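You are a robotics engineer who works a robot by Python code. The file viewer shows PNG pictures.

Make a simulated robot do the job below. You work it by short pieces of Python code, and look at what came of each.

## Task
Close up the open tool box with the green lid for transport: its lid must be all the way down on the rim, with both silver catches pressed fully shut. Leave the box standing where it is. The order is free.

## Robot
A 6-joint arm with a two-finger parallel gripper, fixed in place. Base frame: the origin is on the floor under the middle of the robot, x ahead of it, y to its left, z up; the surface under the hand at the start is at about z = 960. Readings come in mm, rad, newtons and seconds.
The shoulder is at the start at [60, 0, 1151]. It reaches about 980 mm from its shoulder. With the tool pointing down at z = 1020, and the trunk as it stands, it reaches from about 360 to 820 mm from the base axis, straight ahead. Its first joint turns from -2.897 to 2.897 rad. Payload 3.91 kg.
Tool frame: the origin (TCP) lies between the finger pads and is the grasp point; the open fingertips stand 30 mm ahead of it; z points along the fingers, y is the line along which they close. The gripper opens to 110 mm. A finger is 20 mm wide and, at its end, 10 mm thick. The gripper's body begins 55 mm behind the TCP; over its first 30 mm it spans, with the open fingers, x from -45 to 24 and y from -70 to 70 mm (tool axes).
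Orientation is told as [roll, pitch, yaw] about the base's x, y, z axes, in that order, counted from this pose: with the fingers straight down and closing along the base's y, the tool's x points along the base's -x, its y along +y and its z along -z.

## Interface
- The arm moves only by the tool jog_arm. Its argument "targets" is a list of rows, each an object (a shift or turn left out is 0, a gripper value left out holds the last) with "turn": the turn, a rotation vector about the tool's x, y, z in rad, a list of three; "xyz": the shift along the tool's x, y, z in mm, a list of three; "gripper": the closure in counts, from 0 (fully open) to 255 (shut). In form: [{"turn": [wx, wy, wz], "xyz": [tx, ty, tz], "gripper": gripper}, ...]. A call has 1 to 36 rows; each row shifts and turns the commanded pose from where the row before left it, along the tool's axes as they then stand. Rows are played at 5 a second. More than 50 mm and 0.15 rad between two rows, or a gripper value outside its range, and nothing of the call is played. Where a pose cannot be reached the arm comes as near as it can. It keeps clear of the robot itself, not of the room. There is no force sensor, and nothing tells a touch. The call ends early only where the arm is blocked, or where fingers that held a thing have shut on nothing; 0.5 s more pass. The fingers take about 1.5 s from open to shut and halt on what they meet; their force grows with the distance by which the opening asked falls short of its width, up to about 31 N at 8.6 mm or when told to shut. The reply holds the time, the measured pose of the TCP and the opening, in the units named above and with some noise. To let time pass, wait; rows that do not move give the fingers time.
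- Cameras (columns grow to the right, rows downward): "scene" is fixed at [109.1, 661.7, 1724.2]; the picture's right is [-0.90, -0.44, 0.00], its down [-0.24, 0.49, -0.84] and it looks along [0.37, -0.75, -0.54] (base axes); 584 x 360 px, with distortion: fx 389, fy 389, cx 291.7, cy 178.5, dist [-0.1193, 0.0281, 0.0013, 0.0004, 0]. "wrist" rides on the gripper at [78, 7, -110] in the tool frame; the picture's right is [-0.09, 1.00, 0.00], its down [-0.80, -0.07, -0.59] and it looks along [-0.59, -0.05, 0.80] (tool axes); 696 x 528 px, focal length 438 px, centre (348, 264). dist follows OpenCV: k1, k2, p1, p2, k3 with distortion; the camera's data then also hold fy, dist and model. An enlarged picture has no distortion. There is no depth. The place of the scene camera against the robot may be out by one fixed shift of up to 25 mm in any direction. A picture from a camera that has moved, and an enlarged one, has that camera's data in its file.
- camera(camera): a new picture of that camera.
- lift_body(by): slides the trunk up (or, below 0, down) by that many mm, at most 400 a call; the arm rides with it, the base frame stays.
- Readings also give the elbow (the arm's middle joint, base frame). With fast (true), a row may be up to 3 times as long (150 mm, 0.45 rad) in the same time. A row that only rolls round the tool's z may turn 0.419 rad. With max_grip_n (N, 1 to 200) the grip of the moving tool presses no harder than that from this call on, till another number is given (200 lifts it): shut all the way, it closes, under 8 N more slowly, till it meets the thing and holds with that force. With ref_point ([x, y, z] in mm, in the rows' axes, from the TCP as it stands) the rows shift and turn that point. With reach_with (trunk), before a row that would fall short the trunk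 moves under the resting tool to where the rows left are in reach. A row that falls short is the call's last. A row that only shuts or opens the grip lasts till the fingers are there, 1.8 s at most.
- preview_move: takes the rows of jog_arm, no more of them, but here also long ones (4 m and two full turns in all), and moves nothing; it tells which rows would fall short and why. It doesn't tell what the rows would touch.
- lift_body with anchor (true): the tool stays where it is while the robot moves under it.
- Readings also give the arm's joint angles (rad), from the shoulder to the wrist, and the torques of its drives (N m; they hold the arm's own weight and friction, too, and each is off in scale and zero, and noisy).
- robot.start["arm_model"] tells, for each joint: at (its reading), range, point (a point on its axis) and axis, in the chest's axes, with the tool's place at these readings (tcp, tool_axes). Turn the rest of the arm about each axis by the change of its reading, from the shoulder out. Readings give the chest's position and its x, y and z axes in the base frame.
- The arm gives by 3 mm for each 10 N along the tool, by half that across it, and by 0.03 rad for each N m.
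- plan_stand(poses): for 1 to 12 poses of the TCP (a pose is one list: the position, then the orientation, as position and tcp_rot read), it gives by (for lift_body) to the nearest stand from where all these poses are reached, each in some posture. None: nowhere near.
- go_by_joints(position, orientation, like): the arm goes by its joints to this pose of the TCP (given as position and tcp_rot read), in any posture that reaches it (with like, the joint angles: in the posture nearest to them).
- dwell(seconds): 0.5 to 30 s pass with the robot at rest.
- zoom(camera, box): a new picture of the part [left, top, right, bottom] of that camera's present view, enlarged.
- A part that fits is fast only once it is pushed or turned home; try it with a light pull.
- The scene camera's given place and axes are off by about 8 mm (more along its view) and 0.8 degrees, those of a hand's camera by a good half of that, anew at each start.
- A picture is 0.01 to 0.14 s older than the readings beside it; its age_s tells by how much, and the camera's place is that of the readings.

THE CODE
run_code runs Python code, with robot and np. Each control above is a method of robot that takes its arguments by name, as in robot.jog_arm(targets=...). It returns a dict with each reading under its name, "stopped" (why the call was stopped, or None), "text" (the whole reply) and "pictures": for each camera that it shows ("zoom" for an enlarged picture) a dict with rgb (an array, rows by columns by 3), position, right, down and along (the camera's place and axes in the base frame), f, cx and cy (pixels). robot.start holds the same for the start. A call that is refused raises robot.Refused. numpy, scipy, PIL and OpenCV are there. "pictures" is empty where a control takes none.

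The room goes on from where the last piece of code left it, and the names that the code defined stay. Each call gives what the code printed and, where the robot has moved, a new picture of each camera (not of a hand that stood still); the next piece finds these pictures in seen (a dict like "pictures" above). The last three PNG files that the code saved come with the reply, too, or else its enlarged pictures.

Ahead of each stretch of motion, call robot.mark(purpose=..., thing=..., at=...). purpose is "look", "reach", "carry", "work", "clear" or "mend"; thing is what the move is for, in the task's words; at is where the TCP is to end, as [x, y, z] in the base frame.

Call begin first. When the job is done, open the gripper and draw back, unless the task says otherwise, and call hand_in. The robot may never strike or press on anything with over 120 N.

Request:
begin()

```text
The code runs in /workdir/runs/start0.
time_s: 0.0
position: [318.6, 150.2, 1470.9]
tcp_rot: [-0.001, 0.001, -0.001]
gripper_width: 110.0
joint angles: [-0.529, -0.223, 0.0, 1.553, 0.0, 1.813, 0.529]
joint torques: [0.01, -5.23, 0.17, -8.05, 0.03, 0.02, 0.04]
elbow: [14.7, -22.3, 1548.3]
trunk travel left (down, up): [-576.0, 34.0]
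chest position: [-0.5, 0.1, 1149.5]
chest axes: [[1.0, 0.0, 0.0], [0.0, 1.0, 0.0], [0.0, 0.0, 1.0]]
at 0 s; pictures: scene, wrist
```

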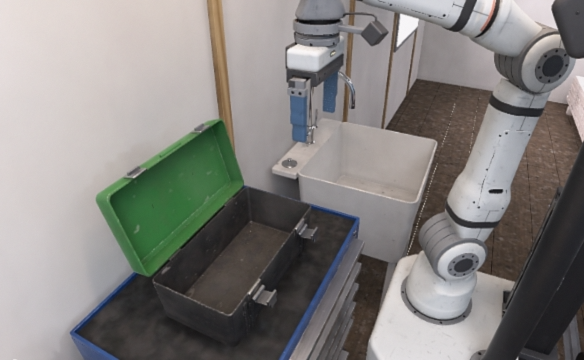

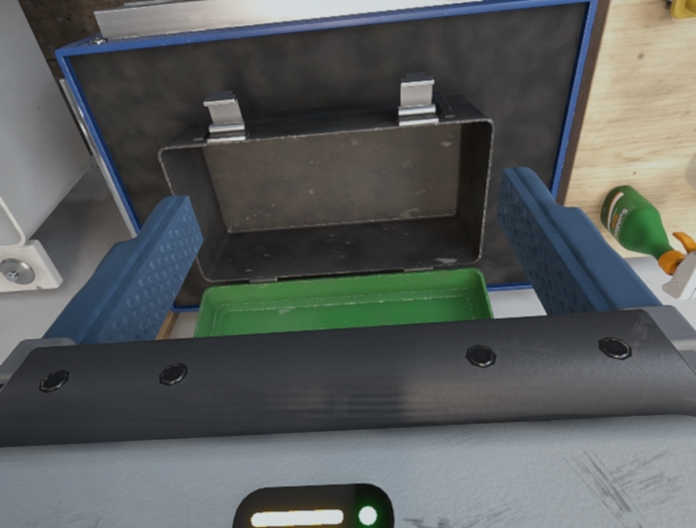

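```python
print(robot.start['text'])
for k,v in robot.start.items():
    if k not in('pictures','text'): print(k,v)
for c,p in robot.start['pictures'].items():
    print(c,{k:v for k,v in p.items() if k!='rgb'})
from PIL import Image
def save(p,name,s=1):
    im=Image.fromarray(p['rgb'] if isinstance(p,dict) else p)
    if s!=1: im=im.resize((int(im.width*s),int(im.height*s)),Image.LANCZOS)
    im.save(name)
z1=robot.zoom(camera='scene',box=[70,100,370,360]); 
z2=robot.zoom(camera='wrist',box=[140,50,520,340])
for z in (z1,z2):
    print(z['text']); print({k:(v if k!='rgb' else v.shape) for k,v in z['pictures']['zoom'].items()})
```

```text
time_s: 0.0
position: [318.6, 150.2, 1470.9]
tcp_rot: [-0.001, 0.001, -0.001]
gripper_width: 110.0
joint angles: [-0.529, -0.223, 0.0, 1.553, 0.0, 1.813, 0.529]
joint torques: [0.01, -5.23, 0.17, -8.05, 0.03, 0.02, 0.04]
elbow: [14.7, -22.3, 1548.3]
trunk travel left (down, up): [-576.0, 34.0]
chest position: [-0.5, 0.1, 1149.5]
chest axes: [[1.0, 0.0, 0.0], [0.0, 1.0, 0.0], [0.0, 0.0, 1.0]]
stopped None
time_s 0.0
position [318.6, 150.2, 1470.9]
tcp_rot [-0.001, 0.001, -0.001]
gripper_width 110.0
joint angles [-0.529, -0.223, 0.0, 1.553, 0.0, 1.813, 0.529]
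joint torques [0.01, -5.23, 0.17, -8.05, 0.03, 0.02, 0.04]
elbow [14.7, -22.3, 1548.3]
trunk travel left (down, up) [-576.0, 34.0]
chest position [-0.5, 0.1, 1149.5]
chest axes [[1.0, 0.0, 0.0], [0.0, 1.0, 0.0], [0.0, 0.0, 1.0]]
arm_model {'at': [-0.52971, -0.22393, 0.0, 1.55247, 0.0, 1.81305, 0.52971], 'range': [[-2.86234, 2.86234], [-1.46608, 2.05949], [0.0, 0.0], [0.03491, 2.56563], [-2.86234, 2.86234], [-2.00713, 2.00713], [-3.00197, 3.00197]], 'point': [[60.0, 0.0, -159.8], [60.0, 0.0, 0.2], [37.0, -13.5, 117.2], [15.2, -26.3, 398.6], [106.5, 27.2, 463.7], [317.3, 150.6, 524.0], [317.3, 150.6, 454.0]], 'axis': [[0.0, 0.0, -1.0], [-0.5052, 0.863, 0.0], [0.0, 0.0, 0.0], [-0.5052, 0.863, 0.0], [0.8378, 0.4905, 0.2399], [-0.5052, 0.863, 0.0], [0.0, 0.0, -1.0]], 'slides': [False, False, False, False, False, False, False], 'tcp': [317.3, 150.6, 319.0], 'tool_axes': [[-1.0, 0.0, 0.0], [0.0, 1.0, 0.0], [0.0, 0.0, -1.0]]}
scene {'position': array([ 109.1,  661.7, 1724.2]), 'right': array([-0.8973, -0.4414,  0.    ]), 'down': array([-0.2405,  0.489 , -0.8385]), 'along': array([ 0.3701, -0.7524, -0.5449]), 'f': 389.0, 'cx': 291.7, 'cy': 178.5, 'fy': 389.0, 'dist': array([-0.1193,  0.0281,  0.0013,  0.0004,  0.    ]), 'model': 'radial', 'age_s': 0.085}
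wrist {'position': array([ 239. ,  157.7, 1578.9]), 'right': array([8.790e-02, 9.961e-01, 2.000e-04]), 'down': array([ 0.8018, -0.0709,  0.5934]), 'along': array([ 0.5912, -0.052 , -0.8049]), 'f': 438.4, 'cx': 348.0, 'cy': 264.0, 'age_s': 0.031}
1.30 times; it has an f, cx and cy of its own
{'position': array([ 109.1,  661.7, 1724.2]), 'right': array([-0.8973, -0.4414,  0.    ]), 'down': array([-0.2405,  0.489 , -0.8385]), 'along': array([ 0.3701, -0.7524, -0.5449]), 'f': 507.4, 'cx': 393.5, 'cy': 107.3, 'age_s': 0.085, 'rgb': (359, 584, 3)}
1.82 times; it has an f, cx and cy of its own
{'position': array([ 239. ,  157.7, 1578.9]), 'right': array([8.790e-02, 9.961e-01, 2.000e-04]), 'down': array([ 0.8018, -0.0709,  0.5934]), 'along': array([ 0.5912, -0.052 , -0.8049]), 'f': 798.2, 'cx': 380.8, 'cy': 389.6, 'age_s': 0.031, 'rgb': (528, 696, 3)}
at 0 s; pictures: 002_zoom.png, 003_zoom.png
```

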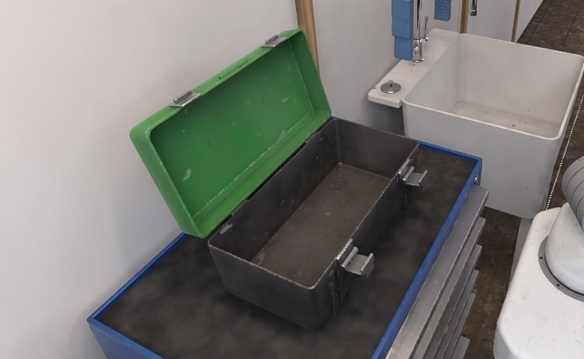

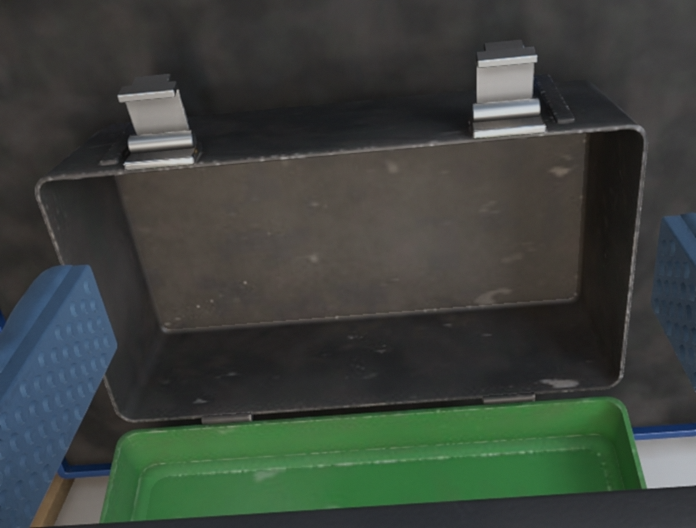

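```python
Z={}
def zm(name,cam,box):
    z=robot.zoom(camera=cam,box=box)['pictures']['zoom']; Z[name]=z; return z
zm('sA','scene',[230,265,300,320]);zm('sB','scene',[275,205,335,250]); zm('sK','scene',[105,150,175,195])
```

```text
at 0 s; pictures: 004_zoom.png, 005_zoom.png, 006_zoom.png
```

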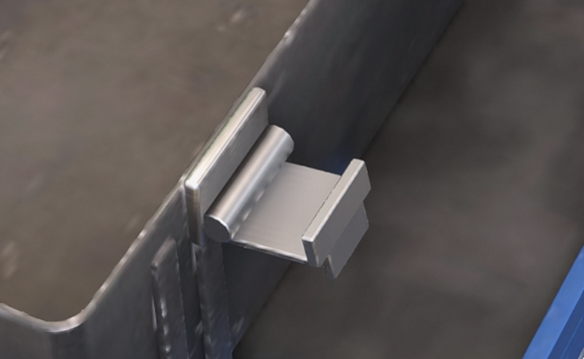

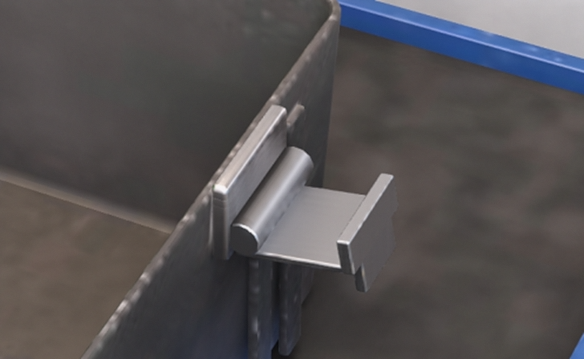

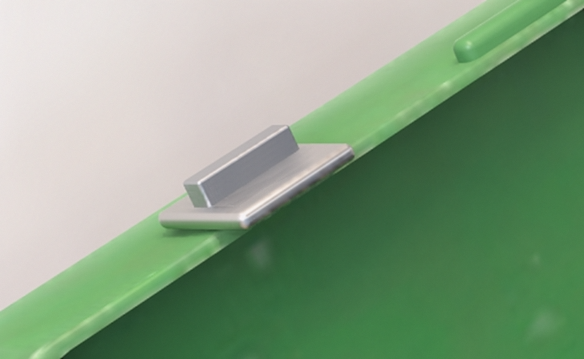

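```python
zm('wA','wrist',[375,60,475,140]);zm('wB','wrist',[175,80,275,160]); zm('sK2','scene',[175,105,245,150])
```

```text
at 0 s; pictures: 007_zoom.png, 008_zoom.png, 009_zoom.png
```

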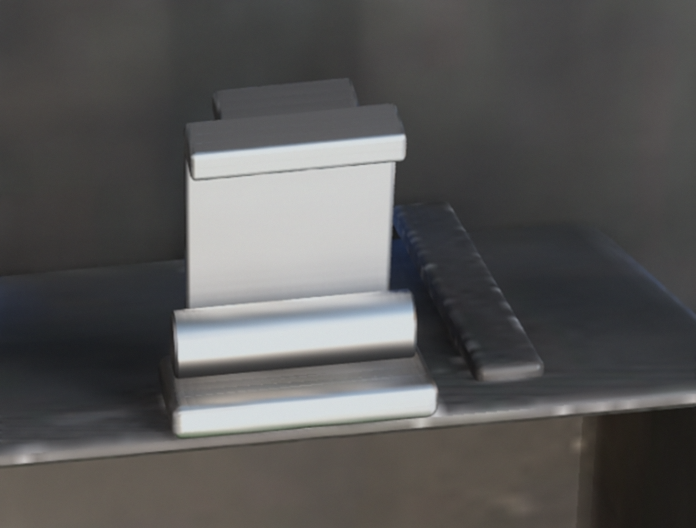

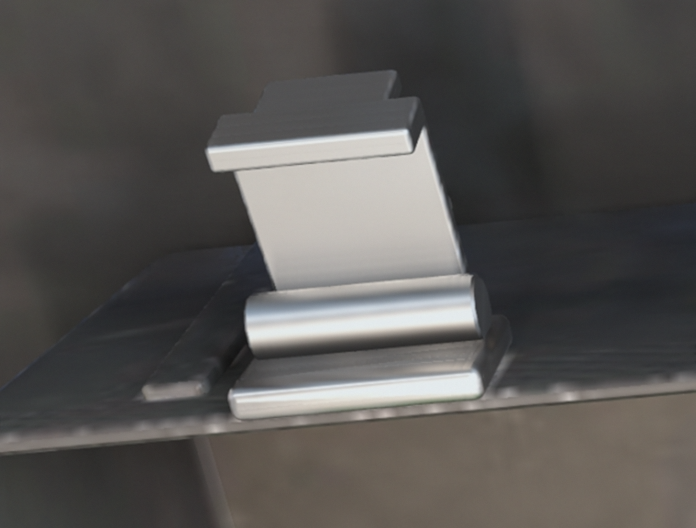

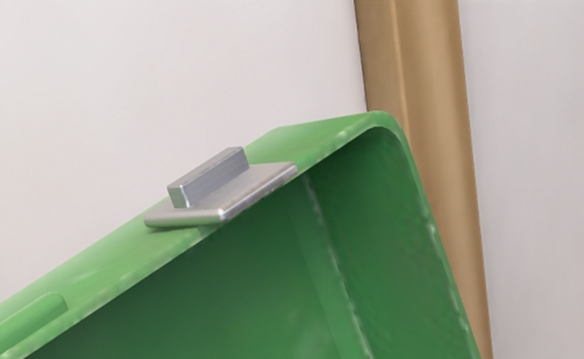

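```python
Z['s1']=z1['pictures']['zoom'];Z['w1']=z2['pictures']['zoom']
def ray(p,u,v):
    d=p['along']+p['right']*(u-p['cx'])/p['f']+p['down']*(v-p['cy'])/p['f']
    return np.array(p['position'],float),d/np.linalg.norm(d)
def tri(*obs):
    A=np.zeros((3,3));b=np.zeros(3);R=[]
    for p,u,v in obs:
        if isinstance(p,str): p=Z[p]
        o,d=ray(p,u,v);M=np.eye(3)-np.outer(d,d);A+=M;b+=M@o;R.append((o,M))
    x=np.linalg.solve(A,b)
    return x.round(1),[round(float(np.linalg.norm(M@(x-o))),1) for o,M in R]
def onz(p,u,v,z):
    if isinstance(p,str): p=Z[p]
    o,d=ray(p,u,v);return (o+d*(z-o[2])/d[2]).round(1)
def proj(p,X):
    if isinstance(p,str): p=Z[p]
    d=np.array(X,float)-p['position'];a=d@p['along']
    return np.stack([p['cx']+p['f']*(d@p['right'])/a,p['cy']+p['f']*(d@p['down'])/a],-1)
print('A plate top +y',tri(('sA',192,185),('wA',436,400)))
print('A plate top -y',tri(('sA',260,90),('wA',175,420)))
print('A hook +y',tri(('sA',309,238),('wA',405,146)))
print('A hook -y',tri(('sA',359,161),('wA',191,166)))
print('B plate top +y',tri(('sB',220,189),('wB',481,385)))
print('B plate top -y',tri(('sB',280,107),('wB',230,403)))
print('B hook +y',tri(('sB',343,243),('wB',411,140)))
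print('B hook -y',tri(('sB',388,176),('wB',208,160)))
zm('sBox','scene',[140,170,330,350]);zm('sLid','scene',[85,110,255,285]);zm('sH','scene',[120,240,200,300])
```

```text
A plate top +y (array([ 404. ,  239.8, 1121.3]), [5.8, 5.8])
A plate top -y (array([ 403.4,  198.4, 1122.7]), [6.1, 6.1])
A hook +y (array([ 366.4,  235.1, 1112.8]), [5.0, 5.0])
A hook -y (array([ 366.5,  202.3, 1113.3]), [5.2, 5.2])
B plate top +y (array([ 399.4,   37.8, 1136.2]), [5.4, 5.4])
B plate top -y (array([ 398. ,   -1.3, 1138.8]), [5.6, 5.6])
B hook +y (array([ 362.8,   33.5, 1127.2]), [4.5, 4.5])
B hook -y (array([ 362.2,    2.6, 1129.3]), [4.2, 4.2])
at 0 s; pictures: 010_zoom.png, 011_zoom.png, 012_zoom.png
```

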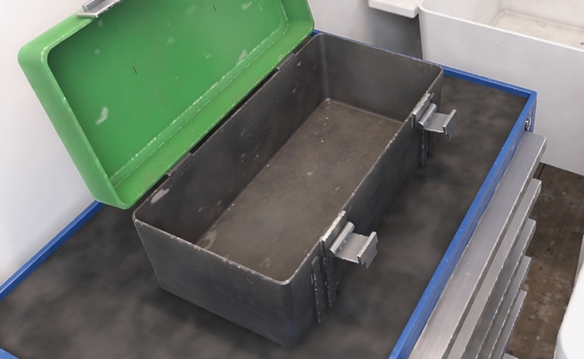

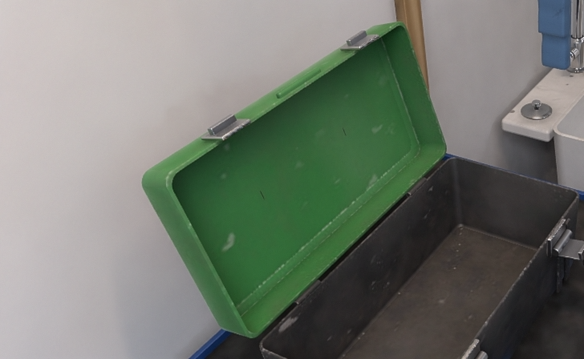

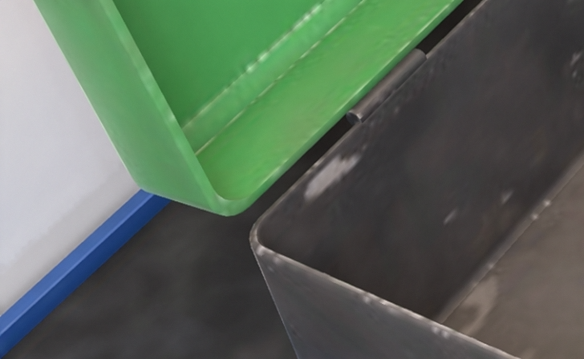

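```python
zm('sF','scene',[260,70,380,150]);zm('wFL','wrist',[120,170,250,270]);zm('wFR','wrist',[460,150,590,250])
```

```text
at 0 s; pictures: 013_zoom.png, 014_zoom.png, 015_zoom.png
```

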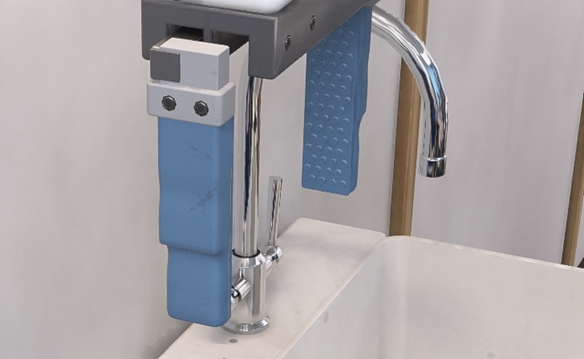

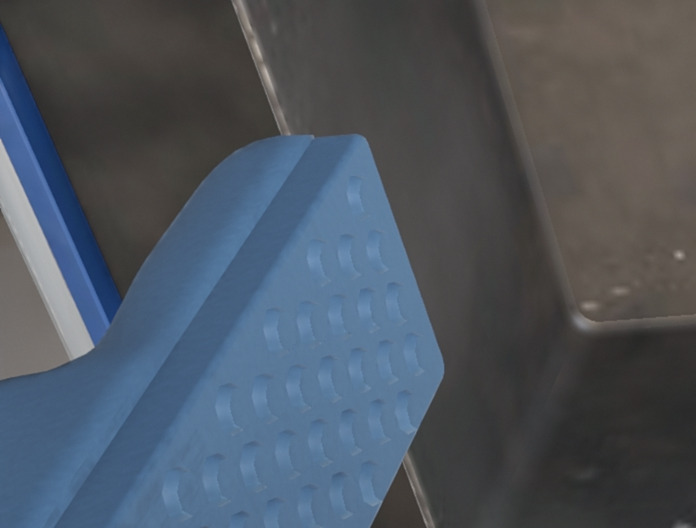

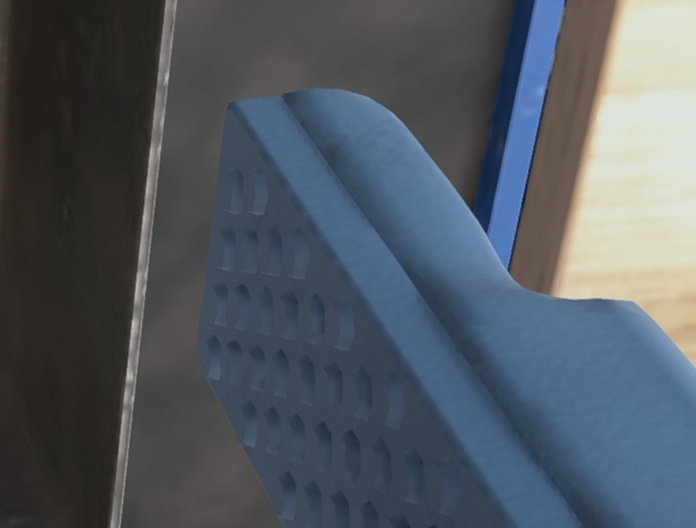

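```python
P0=np.array(robot.start['position'])
for sx in(-10,10):
  for sy in(-55,55,65):
    X=P0+[sx,sy,-30]
    print(sx,sy,proj('sF',X).round(),proj('wFL' if sy<0 else 'wFR',X).round())
zm('wS','wrist',[0,200,140,306]);zm('sS','scene',[260,135,340,185]);zm('wH','wrist',[190,230,330,336])
```

```text
-10 -55 [351. 256.] [372. 174.]
-10 55 [232. 384.] [239. 147.]
-10 65 [220. 398.] [396. 134.]
10 -55 [302. 246.] [456. 419.]
10 55 [179. 371.] [204. 410.]
10 65 [165. 384.] [349. 399.]
at 0 s; pictures: 016_zoom.png, 017_zoom.png, 018_zoom.png
```

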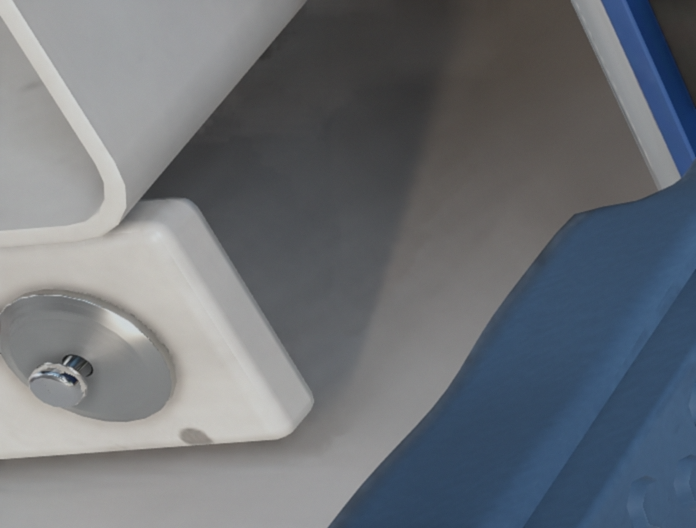

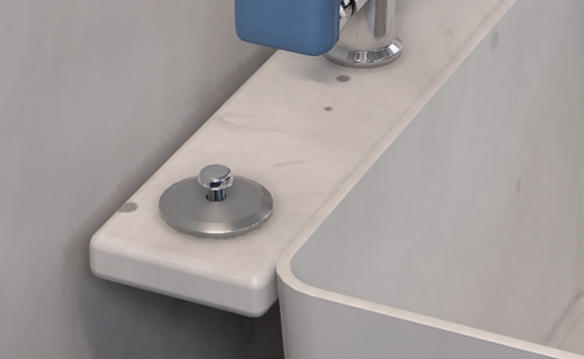

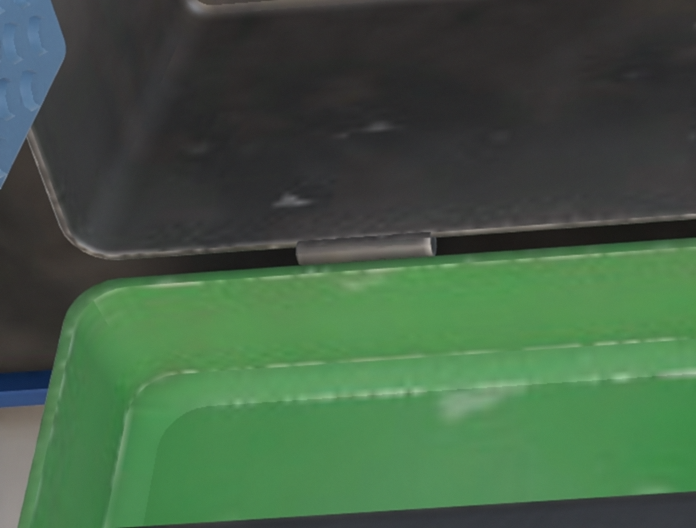

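```python
zm('wC','wrist',[40,0,180,106]);zm('sC','scene',[310,200,390,250]);zm('wH2','wrist',[380,220,520,326])
```

```text
at 0 s; pictures: 019_zoom.png, 020_zoom.png, 021_zoom.png
```

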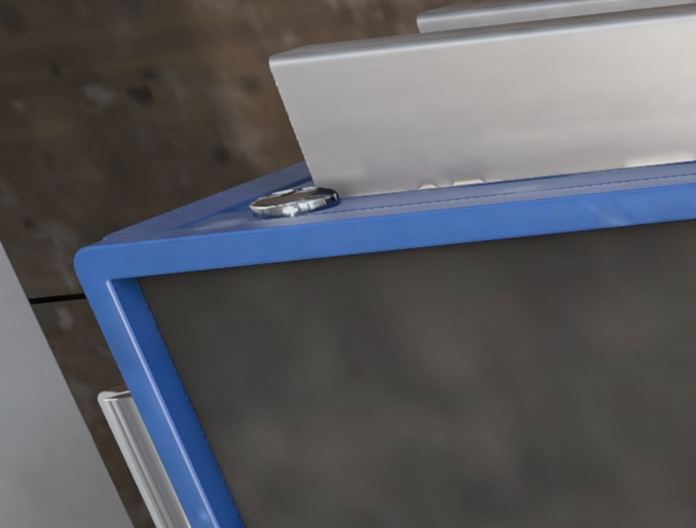

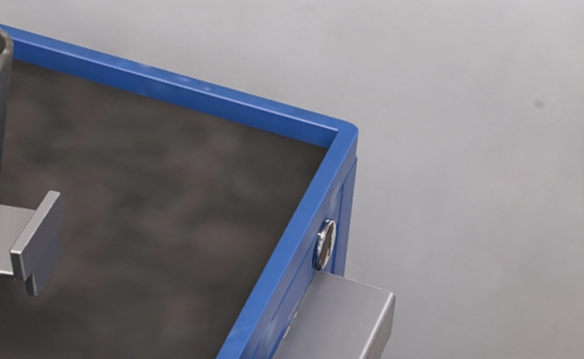

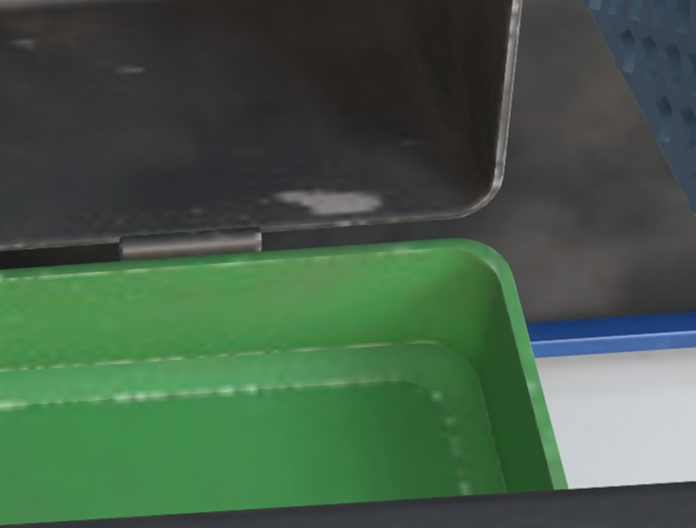

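```python
zm('sH2','scene',[195,170,295,232]);zm('sL1','scene',[80,175,160,225]);zm('sC2','scene',[55,300,150,358])
```

```text
at 0 s; pictures: 022_zoom.png, 023_zoom.png, 024_zoom.png
```

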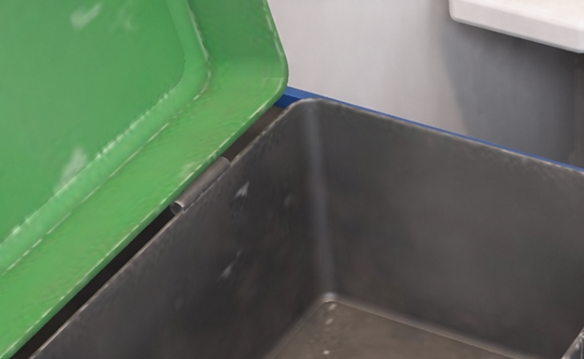

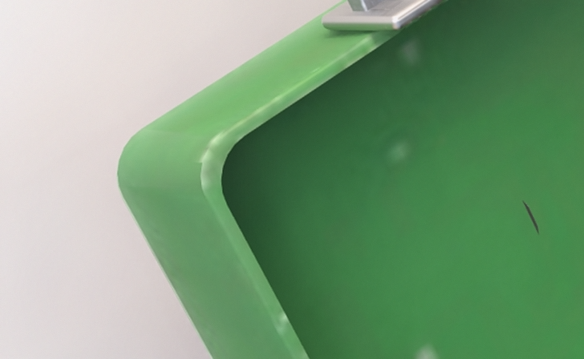

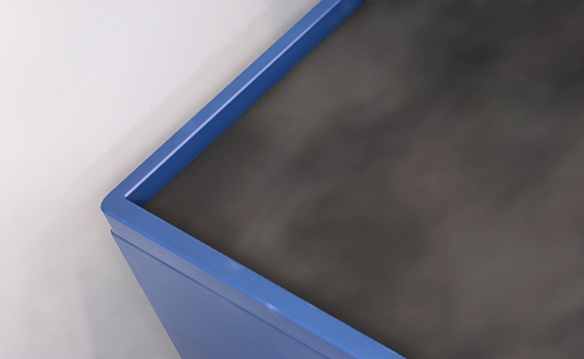

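```python
from scipy.optimize import least_squares
from scipy.spatial.transform import Rotation as Rot
R0=np.diag([-1.,1,-1])
def toolR(rpy): return Rot.from_euler('xyz',rpy).as_matrix()@R0
def is_scene(p): return np.linalg.norm(p['position']-np.array([109.1,661.7,1724.2]))<1
def corr(p,c):
    if isinstance(p,str): p=Z[p]
    q=dict(p); A=np.stack([p['right'],p['down'],p['along']],1)
    k=c[:6] if is_scene(p) else c[6:12]
    q['position']=p['position']+A@k[:3]
    B=A@Rot.from_rotvec(k[3:]).as_matrix()
    q['right'],q['down'],q['along']=B.T
    return q
OBS={
'Ap+':[('sA',192,185),('wA',436,400)],'Ap-':[('sA',260,90),('wA',175,420)],
'Ah+':[('sA',309,238),('wA',405,146)],'Ah-':[('sA',359,161),('wA',191,166)],
'Bp+':[('sB',220,189),('wB',481,385)],'Bp-':[('sB',280,107),('wB',230,403)],
'Bh+':[('sB',343,243),('wB',411,140)],'Bh-':[('sB',388,176),('wB',208,160)],
'spot':[('sS',127,207),('wS',196,436)],'knob':[('sS',215,172),('wS',56,390)],
'cart':[('sC',339,130),('wC',107,280)],'drawer':[('sC',393,293),('wC',271,63)],
'H1+':[('sH',352,118),('wH2',261,241)],'H1-':[('sH',421,54),('wH2',121,249)],
'H2+':[('sH2',176,208),('wH',434,244)],'H2-':[('sH2',225,161),('wH',298,253)],
'scr':[('sH2',242,191),('wH',291,201)],'scr2':[('sH',331,176),('wH2',335,203)],
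}
KNOWN=[('wFL',364,133,P0+[-10,-55,-30]),('wFL',445,372,P0+[10,-55,-30]),('wFR',229,101,P0+[-10,55,-30]),('wFR',197,362,P0+[10,55,-30]),
('sF',349,196,P0+[-10,-55,-30]),('sF',302,187,P0+[10,-55,-30]),('sF',166,317,P0+[10,65,-30]),('sF',221,329,P0+[-10,65,-30])]
LEVEL=[['Ap+','Ap-','Bp+','Bp-'],['H1+','H1-','H2+','H2-']]
def BA(verbose=True):
    names=list(OBS); x0=np.concatenate([np.zeros(12)]+[tri(*OBS[n])[0] for n in names])
    def res(x):
        c=x[:12];P=dict(zip(names,x[12:].reshape(-1,3)));r=[];C={}
        def cc(n):
            if n not in C: C[n]=corr(n,c)
            return C[n]
        for n in names:
            for im,u,v in OBS[n]:
                q=cc(im);d=np.linalg.norm(P[n]-q['position'])
                r+=list((proj(q,P[n])-[u,v])/q['f']*d/0.6)
        for im,u,v,X in KNOWN:
            q=cc(im);d=np.linalg.norm(X-q['position']);r+=list((proj(q,X)-[u,v])/q['f']*d/1.0)
        for L in LEVEL:
            z=np.array([P[n][2] for n in L]);r+=list((z-z.mean())/0.3)
        r+=list(c[:3]/15)+list(c[3:6]/0.012)+list(c[6:9]/4)+list(c[9:12]/0.007)
        return np.array(r)
    s=least_squares(res,x0,x_scale='jac')
    cov=np.linalg.inv(s.jac.T@s.jac);sd=np.sqrt(np.diag(cov))
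    P=dict(zip(names,s.x[12:].reshape(-1,3)))
    if verbose:
        print('cost',s.cost,'max',np.abs(s.fun).max(),'n',len(s.fun)-len(x0));print(s.x[:12].round(4))
        for i,n in enumerate(names): print(n,P[n].round(1),sd[12+3*i:15+3*i].round(1))
    return s.x[:12],P
CAL,PT=BA()
```

```text
cost 4.1744402491713775 max 1.1978038560296436 n 42
[ 2.55900e-01  1.79671e+01 -3.81420e+00 -8.20000e-03 -1.20000e-03
  4.90000e-03  1.61350e+00  2.89090e+00 -1.23000e-02 -1.00000e-03
 -5.50000e-03 -2.20000e-03]
Ap+ [ 413.6  243.2 1085.4] [2.7 1.6 5.1]
Ap- [ 413.6  199.1 1085.3] [2.7 1.5 5.1]
Ah+ [ 374.   238.4 1076.1] [2.5 1.6 5.2]
Ah- [ 374.6  203.3 1074.5] [2.5 1.5 5.2]
Bp+ [ 414.7   20.7 1085.4] [2.8 2.4 5.1]
Bp- [ 414.3  -23.9 1085.3] [2.9 2.8 5.1]
Bh+ [ 375.1   16.  1075.2] [2.6 2.4 5.3]
Bh- [ 375.6  -20.  1074. ] [2.7 2.8 5.4]
spot [ 780.1 -559.1  856.8] [12.7 17.  15.5]
knob [ 731.3 -577.1  883.9] [11.9 17.7 15.1]
cart [ 328.  -222.3  970. ] [3.4 5.8 7.6]
drawer [ 287.2 -179.8  929.3] [3.4 5.2 7.9]
H1+ [ 624.4  242.1 1084.5] [4.9 2.2 5.8]
H1- [ 623.6  202.2 1084.5] [4.9 2.1 5.8]
H2+ [ 624.6   19.5 1084.4] [5.  2.9 5.8]
H2- [ 624.4  -20.8 1084.5] [5.1 3.2 5.8]
scr [ 619.9  -25.7 1064.8] [5.3 3.4 6.4]
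scr2 [ 617.9  264.  1076.7] [4.8 2.3 5.9]
at 0 s; pictures: none, as the robot has not moved
```

```python
def onp(n,u,v,ax,val):
    o,d=ray(corr(n,CAL),u,v);return (o+d*(val-o[ax])/d[ax]).round(1)
H=np.array([624.3,0,1084.5])
def rel(X):
    d=X-H; return X,round(float(np.hypot(d[0],d[2])),1),round(float(np.degrees(np.arctan2(d[2],-d[0]))),1)
print('keeper plate low +y',rel(onp('sK',246,222,1,243.2)),'-y',rel(onp('sK',352,150,1,199.1)))
print('keeper plate high +y',rel(onp('sK',161,217,1,243.2)))
print('keeper2 plate low +y',rel(onp('sK2',222,214,1,20.7)),'-y',rel(onp('sK2',296,167,1,-23.9)))
print('keeper2 plate high +y',rel(onp('sK2',145,217,1,20.7)))
for uv in[(184,183),(198,183),(208,207),(194,207)]: print('lug',rel(onp('sK',*uv,1,239)))
print('rim corners')
for uv in[(645,128),(623,384),(122,423),(35,180),(340,153),(635,260),(55,250),(370,408)]: print(uv,onp('w1',*uv,2,1084.5))
print('lid side')
for uv in[(203,185),(250,275),(118,182),(170,280),(210,355)]: print(uv,rel(onp('sL1',*uv,1,296)))
for uv in[(215,205),(140,188),(35,5),(105,5)]: print(uv,rel(onp('sH',*uv,1,296)))
print('catch A')
for n,uv in dict(axis=(217,228),hooktip=(309,238),hookbase=(315,266),flapnear=(235,243),flapfar=(306,261),platebot=(197,246)).items(): print(n,onp('sA',*uv,1,240))
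print('tab',onp('sA',334,279,1,234),onp('sA',326,259,1,234))
print('catch B')
for n,uv in dict(axis=(244,240),hooktip=(343,243),hookbase=(348,273),flapnear=(262,255),flapfar=(340,268),platebot=(222,259)).items(): print(n,onp('sB',*uv,1,17.5))
print('tab',onp('sB',362,292,1,11.5))
print('bottom',onp('sBox',286,346,0,420),onp('sBox',164,291,1,296))
```

```text
keeper plate low +y (array([ 665.8,  243.2, 1295.4]), 214.9, 101.1) -y (array([ 674.3,  199.1, 1289.6]), 211.1, 103.7)
keeper plate high +y (array([ 697.4,  243.2, 1287.9]), 216.1, 109.8)
keeper2 plate low +y (array([ 668.1,   20.7, 1295. ]), 215.0, 101.8) -y (array([ 673.7,  -23.9, 1290.2]), 211.5, 103.5)
keeper2 plate high +y (array([ 698.9,   20.7, 1287.3]), 216.1, 110.2)
lug (array([ 690.5,  239. , 1297.7]), 223.2, 107.2)
lug (array([ 685.2,  239. , 1299.2]), 223.2, 105.8)
lug (array([ 684. ,  239. , 1292.3]), 216.2, 106.0)
lug (array([ 689.3,  239. , 1290.8]), 216.3, 107.5)
rim corners
(645, 128) [ 419.2  305.1 1084.5]
(623, 384) [ 616.9  309.2 1084.5]
(122, 423) [ 621.8  -85.5 1084.5]
(35, 180) [ 418.8  -84.9 1084.5]
(340, 153) [ 418.3  114.5 1084.5]
(635, 260) [ 510.8  307.9 1084.5]
(55, 250) [ 468.7  -88.5 1084.5]
(370, 408) [ 623.5  113.5 1084.5]
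lid side
(203, 185) (array([ 697.1,  296. , 1263. ]), 192.8, 112.2)
(250, 275) (array([ 689.6,  296. , 1232.9]), 162.1, 113.8)
(118, 182) (array([ 736.1,  296. , 1251.4]), 200.9, 123.8)
(170, 280) (array([ 728.2,  296. , 1217.6]), 168.9, 128.0)
(210, 355) (array([ 721.7,  296. , 1190.7]), 144.1, 132.5)
(215, 205) (array([ 645.4,  296. , 1078.7]), 21.9, -164.6)
(140, 188) (array([ 686.8,  296. , 1068.4]), 64.5, -165.6)
(35, 5) (array([ 712.3,  296. , 1153.5]), 111.8, 141.9)
(105, 5) (array([ 671.7,  296. , 1169.8]), 97.6, 119.1)
catch A
axis [ 407.5  240.  1064.5]
hooktip [ 372.9  240.  1078.5]
hookbase [ 371.3  240.  1065.8]
flapnear [ 401.   240.  1060.7]
flapfar [ 374.5  240.  1066.4]
platebot [ 416.1  240.  1051. ]
tab [ 368.1  234.  1054.3] [ 370.7  234.  1062.7]
catch B
axis [ 407.7   17.5 1065. ]
hooktip [ 374.4   17.5 1076.7]
hookbase [ 372.5   17.5 1065.3]
flapnear [ 401.5   17.5 1061.2]
flapfar [ 375.2   17.5 1066.2]
platebot [ 415.2   17.5 1054.1]
tab [ 370.1   11.5 1053.4]
bottom [420. 318. 998.] [614.4 296.  946.2]
at 0 s; pictures: none, as the robot has not moved
```

```python
import cv2
for uv in[(203,185),(250,275),(118,182),(170,280),(210,355)]: print(uv,rel(onp('sL1',*uv,1,309)))
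for uv in[(215,205),(140,188),(35,5),(105,5)]: print(uv,rel(onp('sH',*uv,1,309)))
def lidpt(r,h,y,a):
    a=np.radians(a); return np.array([H[0]-r*np.cos(a)+h*np.sin(a),y,H[2]+r*np.sin(a)+h*np.cos(a)])
def draw(n,lines,out,s=2):
    q=corr(n,CAL);im=cv2.resize(q['rgb'],None,fx=s,fy=s,interpolation=cv2.INTER_CUBIC)
    for L in lines:
        uv=(proj(q,np.array(L))*s).round().astype(np.int32);cv2.polylines(im,[uv],False,(255,0,0),1,cv2.LINE_AA)
    save(im,out)
def lidlines(a,hh=43):
    L=[]
    for h in(0,hh): L.append([lidpt(r,h,y,a) for r,y in[(3,-89),(207,-89),(207,309),(3,309),(3,-89)]])
    return L
box=[[[x,y,z] for x,y in[(417,-89),(621,-89),(621,309),(417,309),(417,-89)]] for z in(1084.5,960)]
draw('sLid',lidlines(103)+box,'a.png');draw('w1',lidlines(103)+box,'b.png');draw('sBox',lidlines(103)+box,'c.png')
print(onp('wH2',620,322,2,970),onp('wH2',620,348,2,970),onp('sC2',104,206,2,970))
```

```text
(203, 185) (array([ 676.6,  309. , 1278.5]), 200.9, 105.1)
(250, 275) (array([ 669.4,  309. , 1249.4]), 171.0, 105.3)
(118, 182) (array([ 714.3,  309. , 1267.2]), 203.7, 116.2)
(170, 280) (array([ 706.6,  309. , 1234.6]), 171.2, 118.7)
(210, 355) (array([ 700.4,  309. , 1208.7]), 145.7, 121.5)
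(215, 205) (array([ 626.7,  309. , 1100.5]), 16.2, 98.5)
(140, 188) (array([ 666.7,  309. , 1090.6]), 42.8, 171.8)
(35, 5) (array([ 691.3,  309. , 1172.7]), 110.8, 127.2)
(105, 5) (array([ 652.2,  309. , 1188.4]), 107.6, 105.0)
[760.3 390.7 970. ] [772.6 392.2 970. ] [771.8 447.5 970. ]
at 0 s; pictures: a.png, b.png, c.png
```

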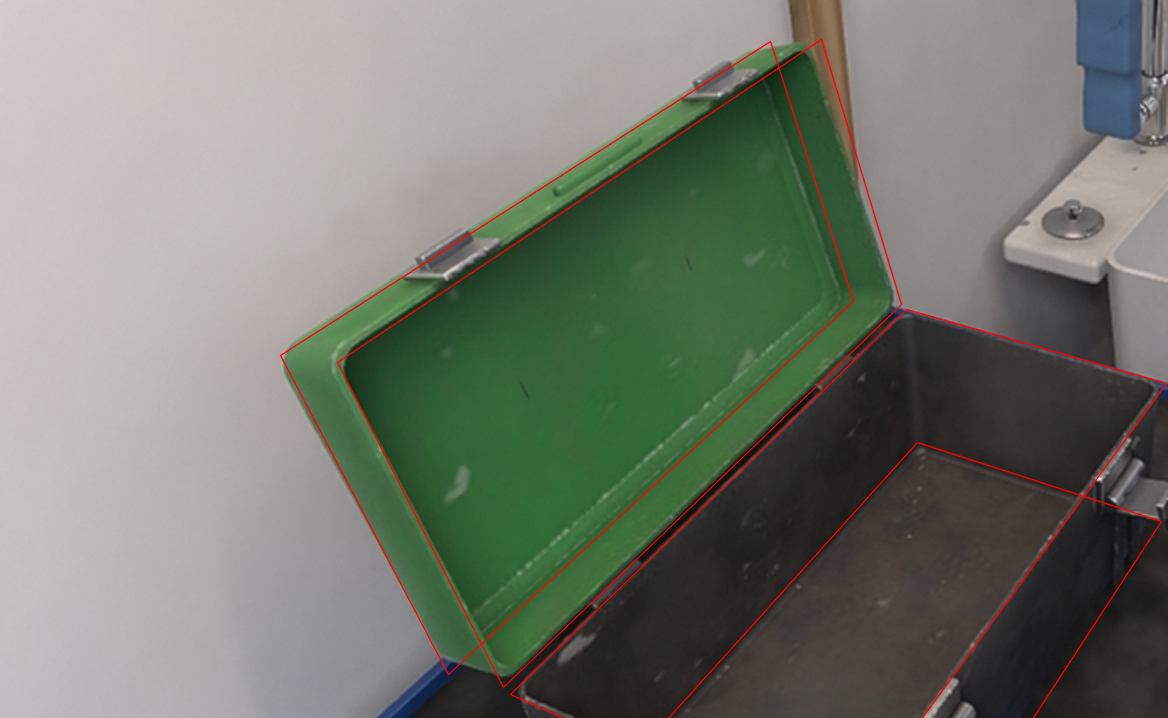

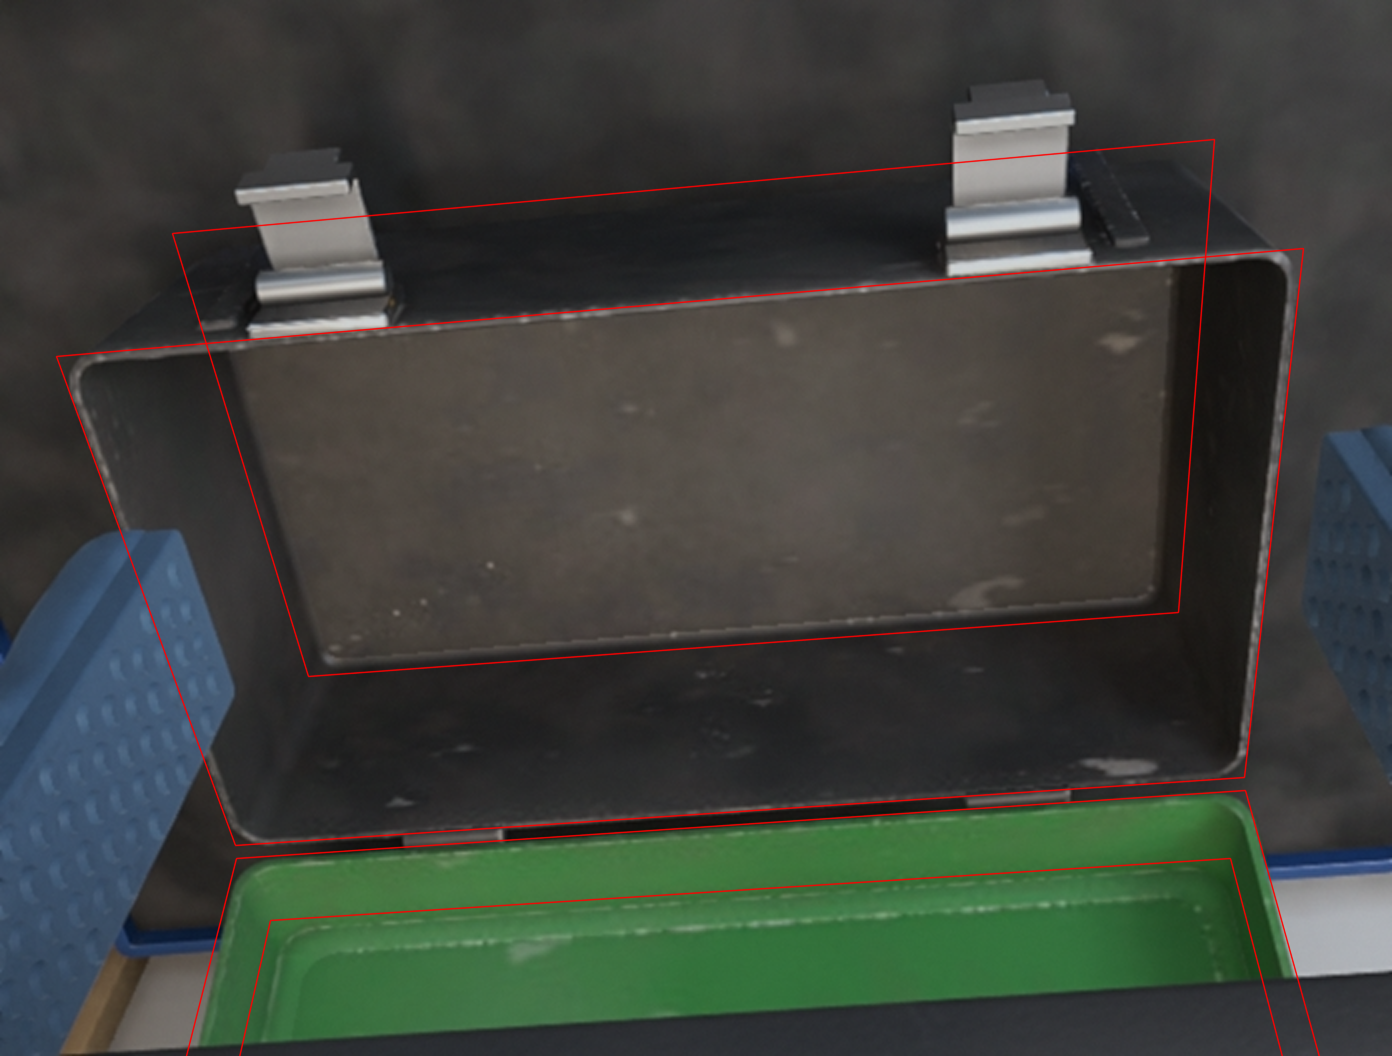

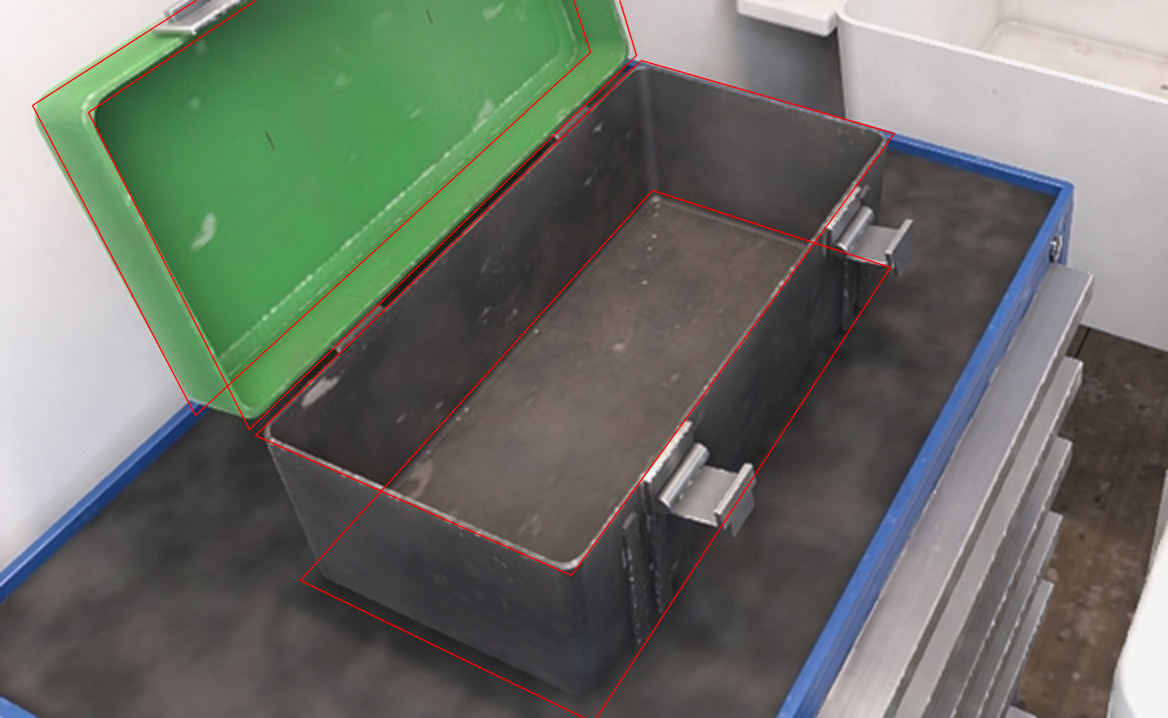

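```python
def Rt(t,yaw=90):
    # t: forward tilt of the fingers (deg), about base y
    return Rot.from_euler('y',-t,degrees=True).as_matrix()@Rot.from_euler('z',yaw,degrees=True).as_matrix()@R0
def rpy(R): return Rot.from_matrix(R@R0.T).as_euler('xyz')
print(Rt(35).round(2),rpy(Rt(35)))
def pose(p,R): return [float(x) for x in list(p)+list(rpy(R))]
for t in(20,25,30,35,40,45):
    R=Rt(t);z=R[:,2];n=-R[:,1]
    ps=[pose([695,275,1340],Rt(0)),pose([695,275,1280],Rt(0)),pose(np.array([420,275,1088])-30*z+55*n,R)]
    for y in(221,-1.5):
        ps+=[pose(np.array([372,y,1040])-30*z-10*n,R),pose(np.array([402,y,1097])-30*z-10*n,R)]
    print(t,'lid',robot.plan_stand(poses=ps[:3])['text'],'| A',robot.plan_stand(poses=ps[3:5])['text'],'| B',robot.plan_stand(poses=ps[5:])['text'],'| all',robot.plan_stand(poses=ps)['text'])
zm('wW','wrist',[120,270,220,346]);zm('sW','scene',[150,0,400,154]);zm('sR','scene',[284,0,584,360])
```

```text
[[-0.   -0.82  0.57]
 [-1.    0.    0.  ]
 [-0.   -0.57 -0.82]] [-0.61086524  0.          1.57079633]
20 lid by: None | A by: 0.0 | B by: -100.0 | all by: None
25 lid by: None | A by: 0.0 | B by: -500.0 | all by: None
30 lid by: None | A by: 0.0 | B by: None | all by: None
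35 lid by: None | A by: -100.0 | B by: None | all by: None
40 lid by: None | A by: -100.0 | B by: None | all by: None
45 lid by: None | A by: -100.0 | B by: None | all by: None
at 0 s; pictures: scene, wrist, 049_zoom.png, 050_zoom.png, 051_zoom.png
```

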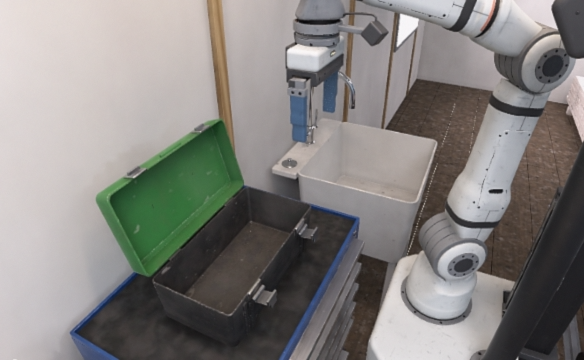

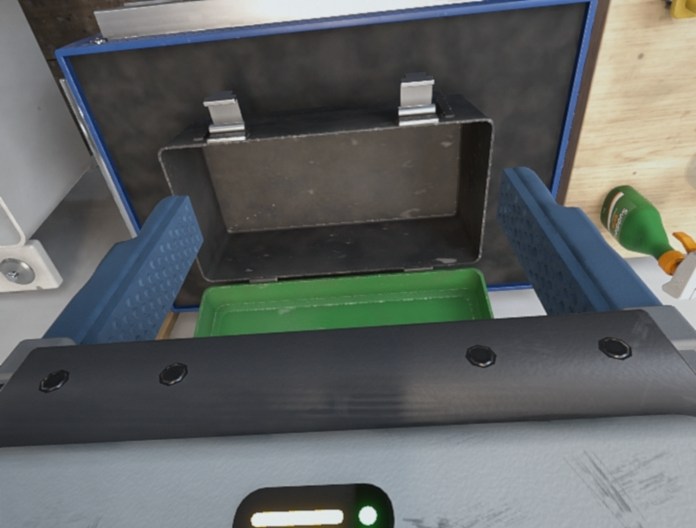

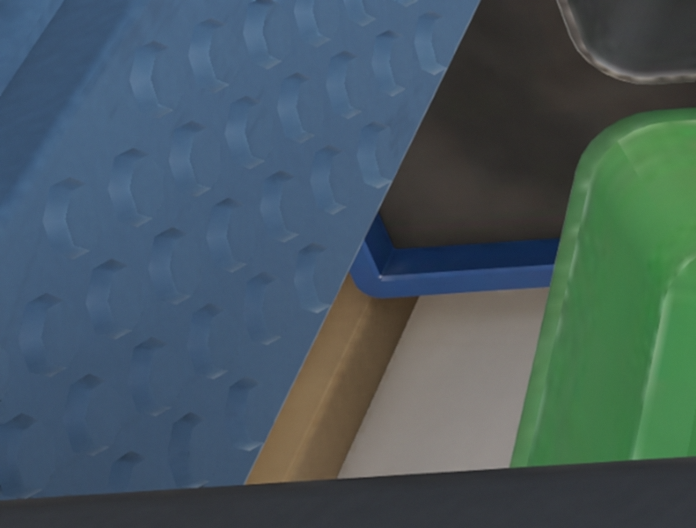

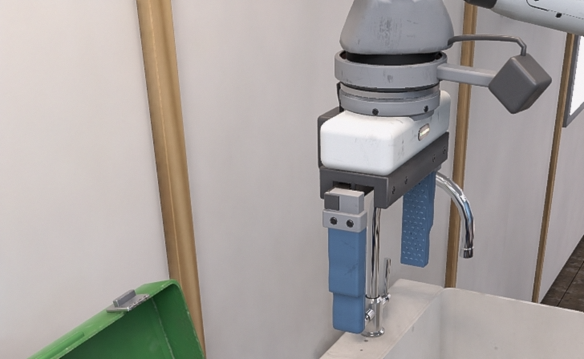

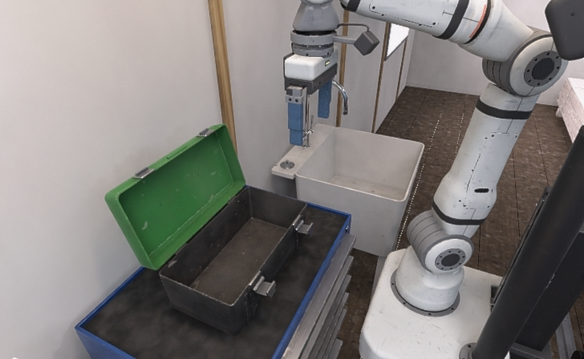

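```python
from scipy.spatial.transform import Slerp
# wall from the batten's edge (vertical line seen by both cameras)
o1,d1=ray(corr('sW',CAL),153,140);o2,d2=ray(corr('wW',CAL),378,388)
s=np.linalg.solve(np.stack([d1[:2],-d2[:2]],1),(o2-o1)[:2]);print('wall',(o1+s[0]*d1).round())
CMD=dict(p=P0.copy(),R=toolR([0,0,0]),w=110.)
def cnt(w): return int(round(np.clip(255*(1-w/110),0,255)))
def rows_of(path,start=None):
    st=start or CMD;p,R=st['p'],st['R'];rows=[]
    for q,Q,w in path:
        rows.append(dict(xyz=[float(x) for x in R.T@(q-p)],turn=[float(x) for x in Rot.from_matrix(R.T@Q).as_rotvec()],gripper=cnt(w)));p,R=q,Q
    return rows
def stats(rows): return len(rows),round(max(np.linalg.norm(r['xyz']) for r in rows),1),round(max(np.linalg.norm(r['turn']) for r in rows),3)
LOG=[]
def play(path,**kw):
    r=robot.jog_arm(targets=rows_of(path),**kw);LOG.append(r)
    CMD.update(p=path[-1][0].copy(),R=path[-1][1].copy(),w=path[-1][2])
    print(r['text']);print('stopped',r['stopped'],'err',(np.array(r['position'])-CMD['p']).round(1),Rot.from_matrix(toolR(r['tcp_rot'])@CMD['R'].T).as_rotvec().round(3))
    return r
def ss(s): s=np.clip(s,0,1);return s*s*(3-2*s)
def bez(P,s):
    P=[np.array(x,float) for x in P]
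    while len(P)>1:P=[(1-s)*a+s*b for a,b in zip(P[:-1],P[1:])]
    return P[0]
def slerp(A,B,s): return Slerp([0,1],Rot.from_matrix([A,B]))(float(np.clip(s,0,1))).as_matrix()
YL=272.;RL=207.
def cage(a,t,w,d,g=0):
    R=Rt(t);z=R[:,2];n=-R[:,1]
    return lidpt(RL,0,YL,a)+(w/2-g)*n+(d-30)*z,R,w
pre=cage(104,18,76,-18,20)
N=18
path1=[]
for i in range(1,N+1):
    s=ss(i/N)
    path1.append((bez([CMD['p'],pre[0]-70*pre[1][:,2]-[60,20,0],pre[0]],s),slerp(CMD['R'],pre[1],ss(i/(N-1))),110+(76-110)*min(1,i/8)))
print(pre[0],stats(rows_of(path1)))
rest=[cage(104,18,76,42,20),cage(80,20,76,36,10),cage(55,27,76,30),cage(30,37,76,22),cage(3,45,85,8)]
print(robot.preview_move(targets=rows_of(path1+rest))['text'])
def Rc(t,psi): return Rot.from_euler('z',psi,degrees=True).as_matrix()@Rt(t)
for t,psi in[(45,-45),(45,-55),(45,-65),(40,-55),(40,-65),(50,-65),(55,-65)]:
    R=Rc(t,psi);c=R@[-10,-10,30];ps=[]
    for y in(221,-1.5): ps+=[pose(np.array(x)-c,R) for x in([355,y,1060],[385,y,1040],[404,y,1093])]
    print(t,psi,robot.plan_stand(poses=ps)['text'])
```

```text
wall [ 800. -227. 1395.]
[ 676.66403395  272.         1336.56423402] (18, np.float64(37.1), np.float64(0.141))
every row is in reach
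45 -45 by: -200.0
45 -55 by: -200.0
45 -65 by: -100.0
40 -55 by: -100.0
40 -65 by: -100.0
50 -65 by: -100.0
55 -65 by: -100.0
at 0 s; pictures: scene, wrist
```

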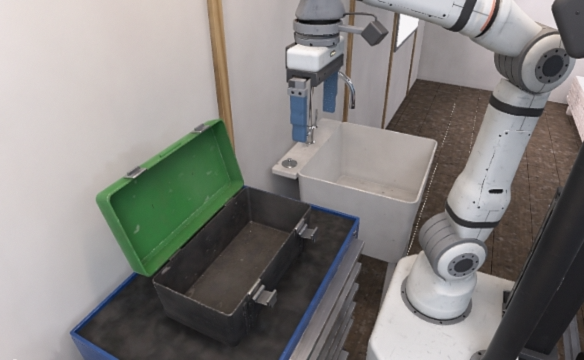

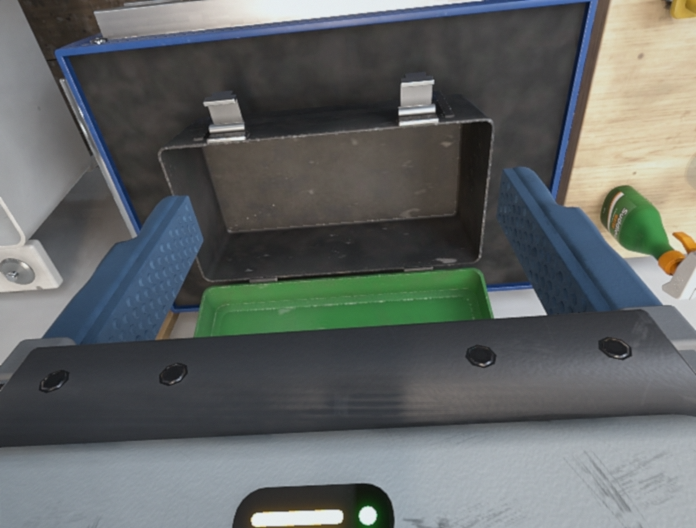

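```python
robot.mark(purpose='reach',thing='green lid',at=[float(x) for x in pre[0]])
r=play(path1)
```

```text
time_s: 4.0
position: [677.1, 272.8, 1334.3]
tcp_rot: [-0.311, 0.0, 1.572]
gripper_width: 76.1
joint angles: [-0.457, 0.581, 0.0, 0.913, -0.138, 1.37, -1.107]
joint torques: [-0.27, -22.53, 0.01, -9.52, -0.18, -0.24, 0.04]
elbow: [285.6, 111.4, 1464.8]
joints allow a turn about the tool's z of: [4.014, -1.92]
trunk travel left (down, up): [-576.0, 34.0]
chest position: [-0.2, 0.2, 1149.5]
chest axes: [[1.0, 0.0, -0.0003], [0.0, 1.0, -0.0001], [0.0003, 0.0001, 1.0]]
stopped None err [ 0.4  0.8 -2.3] [-0.     0.003  0.001]
at 4 s; pictures: scene, wrist
```

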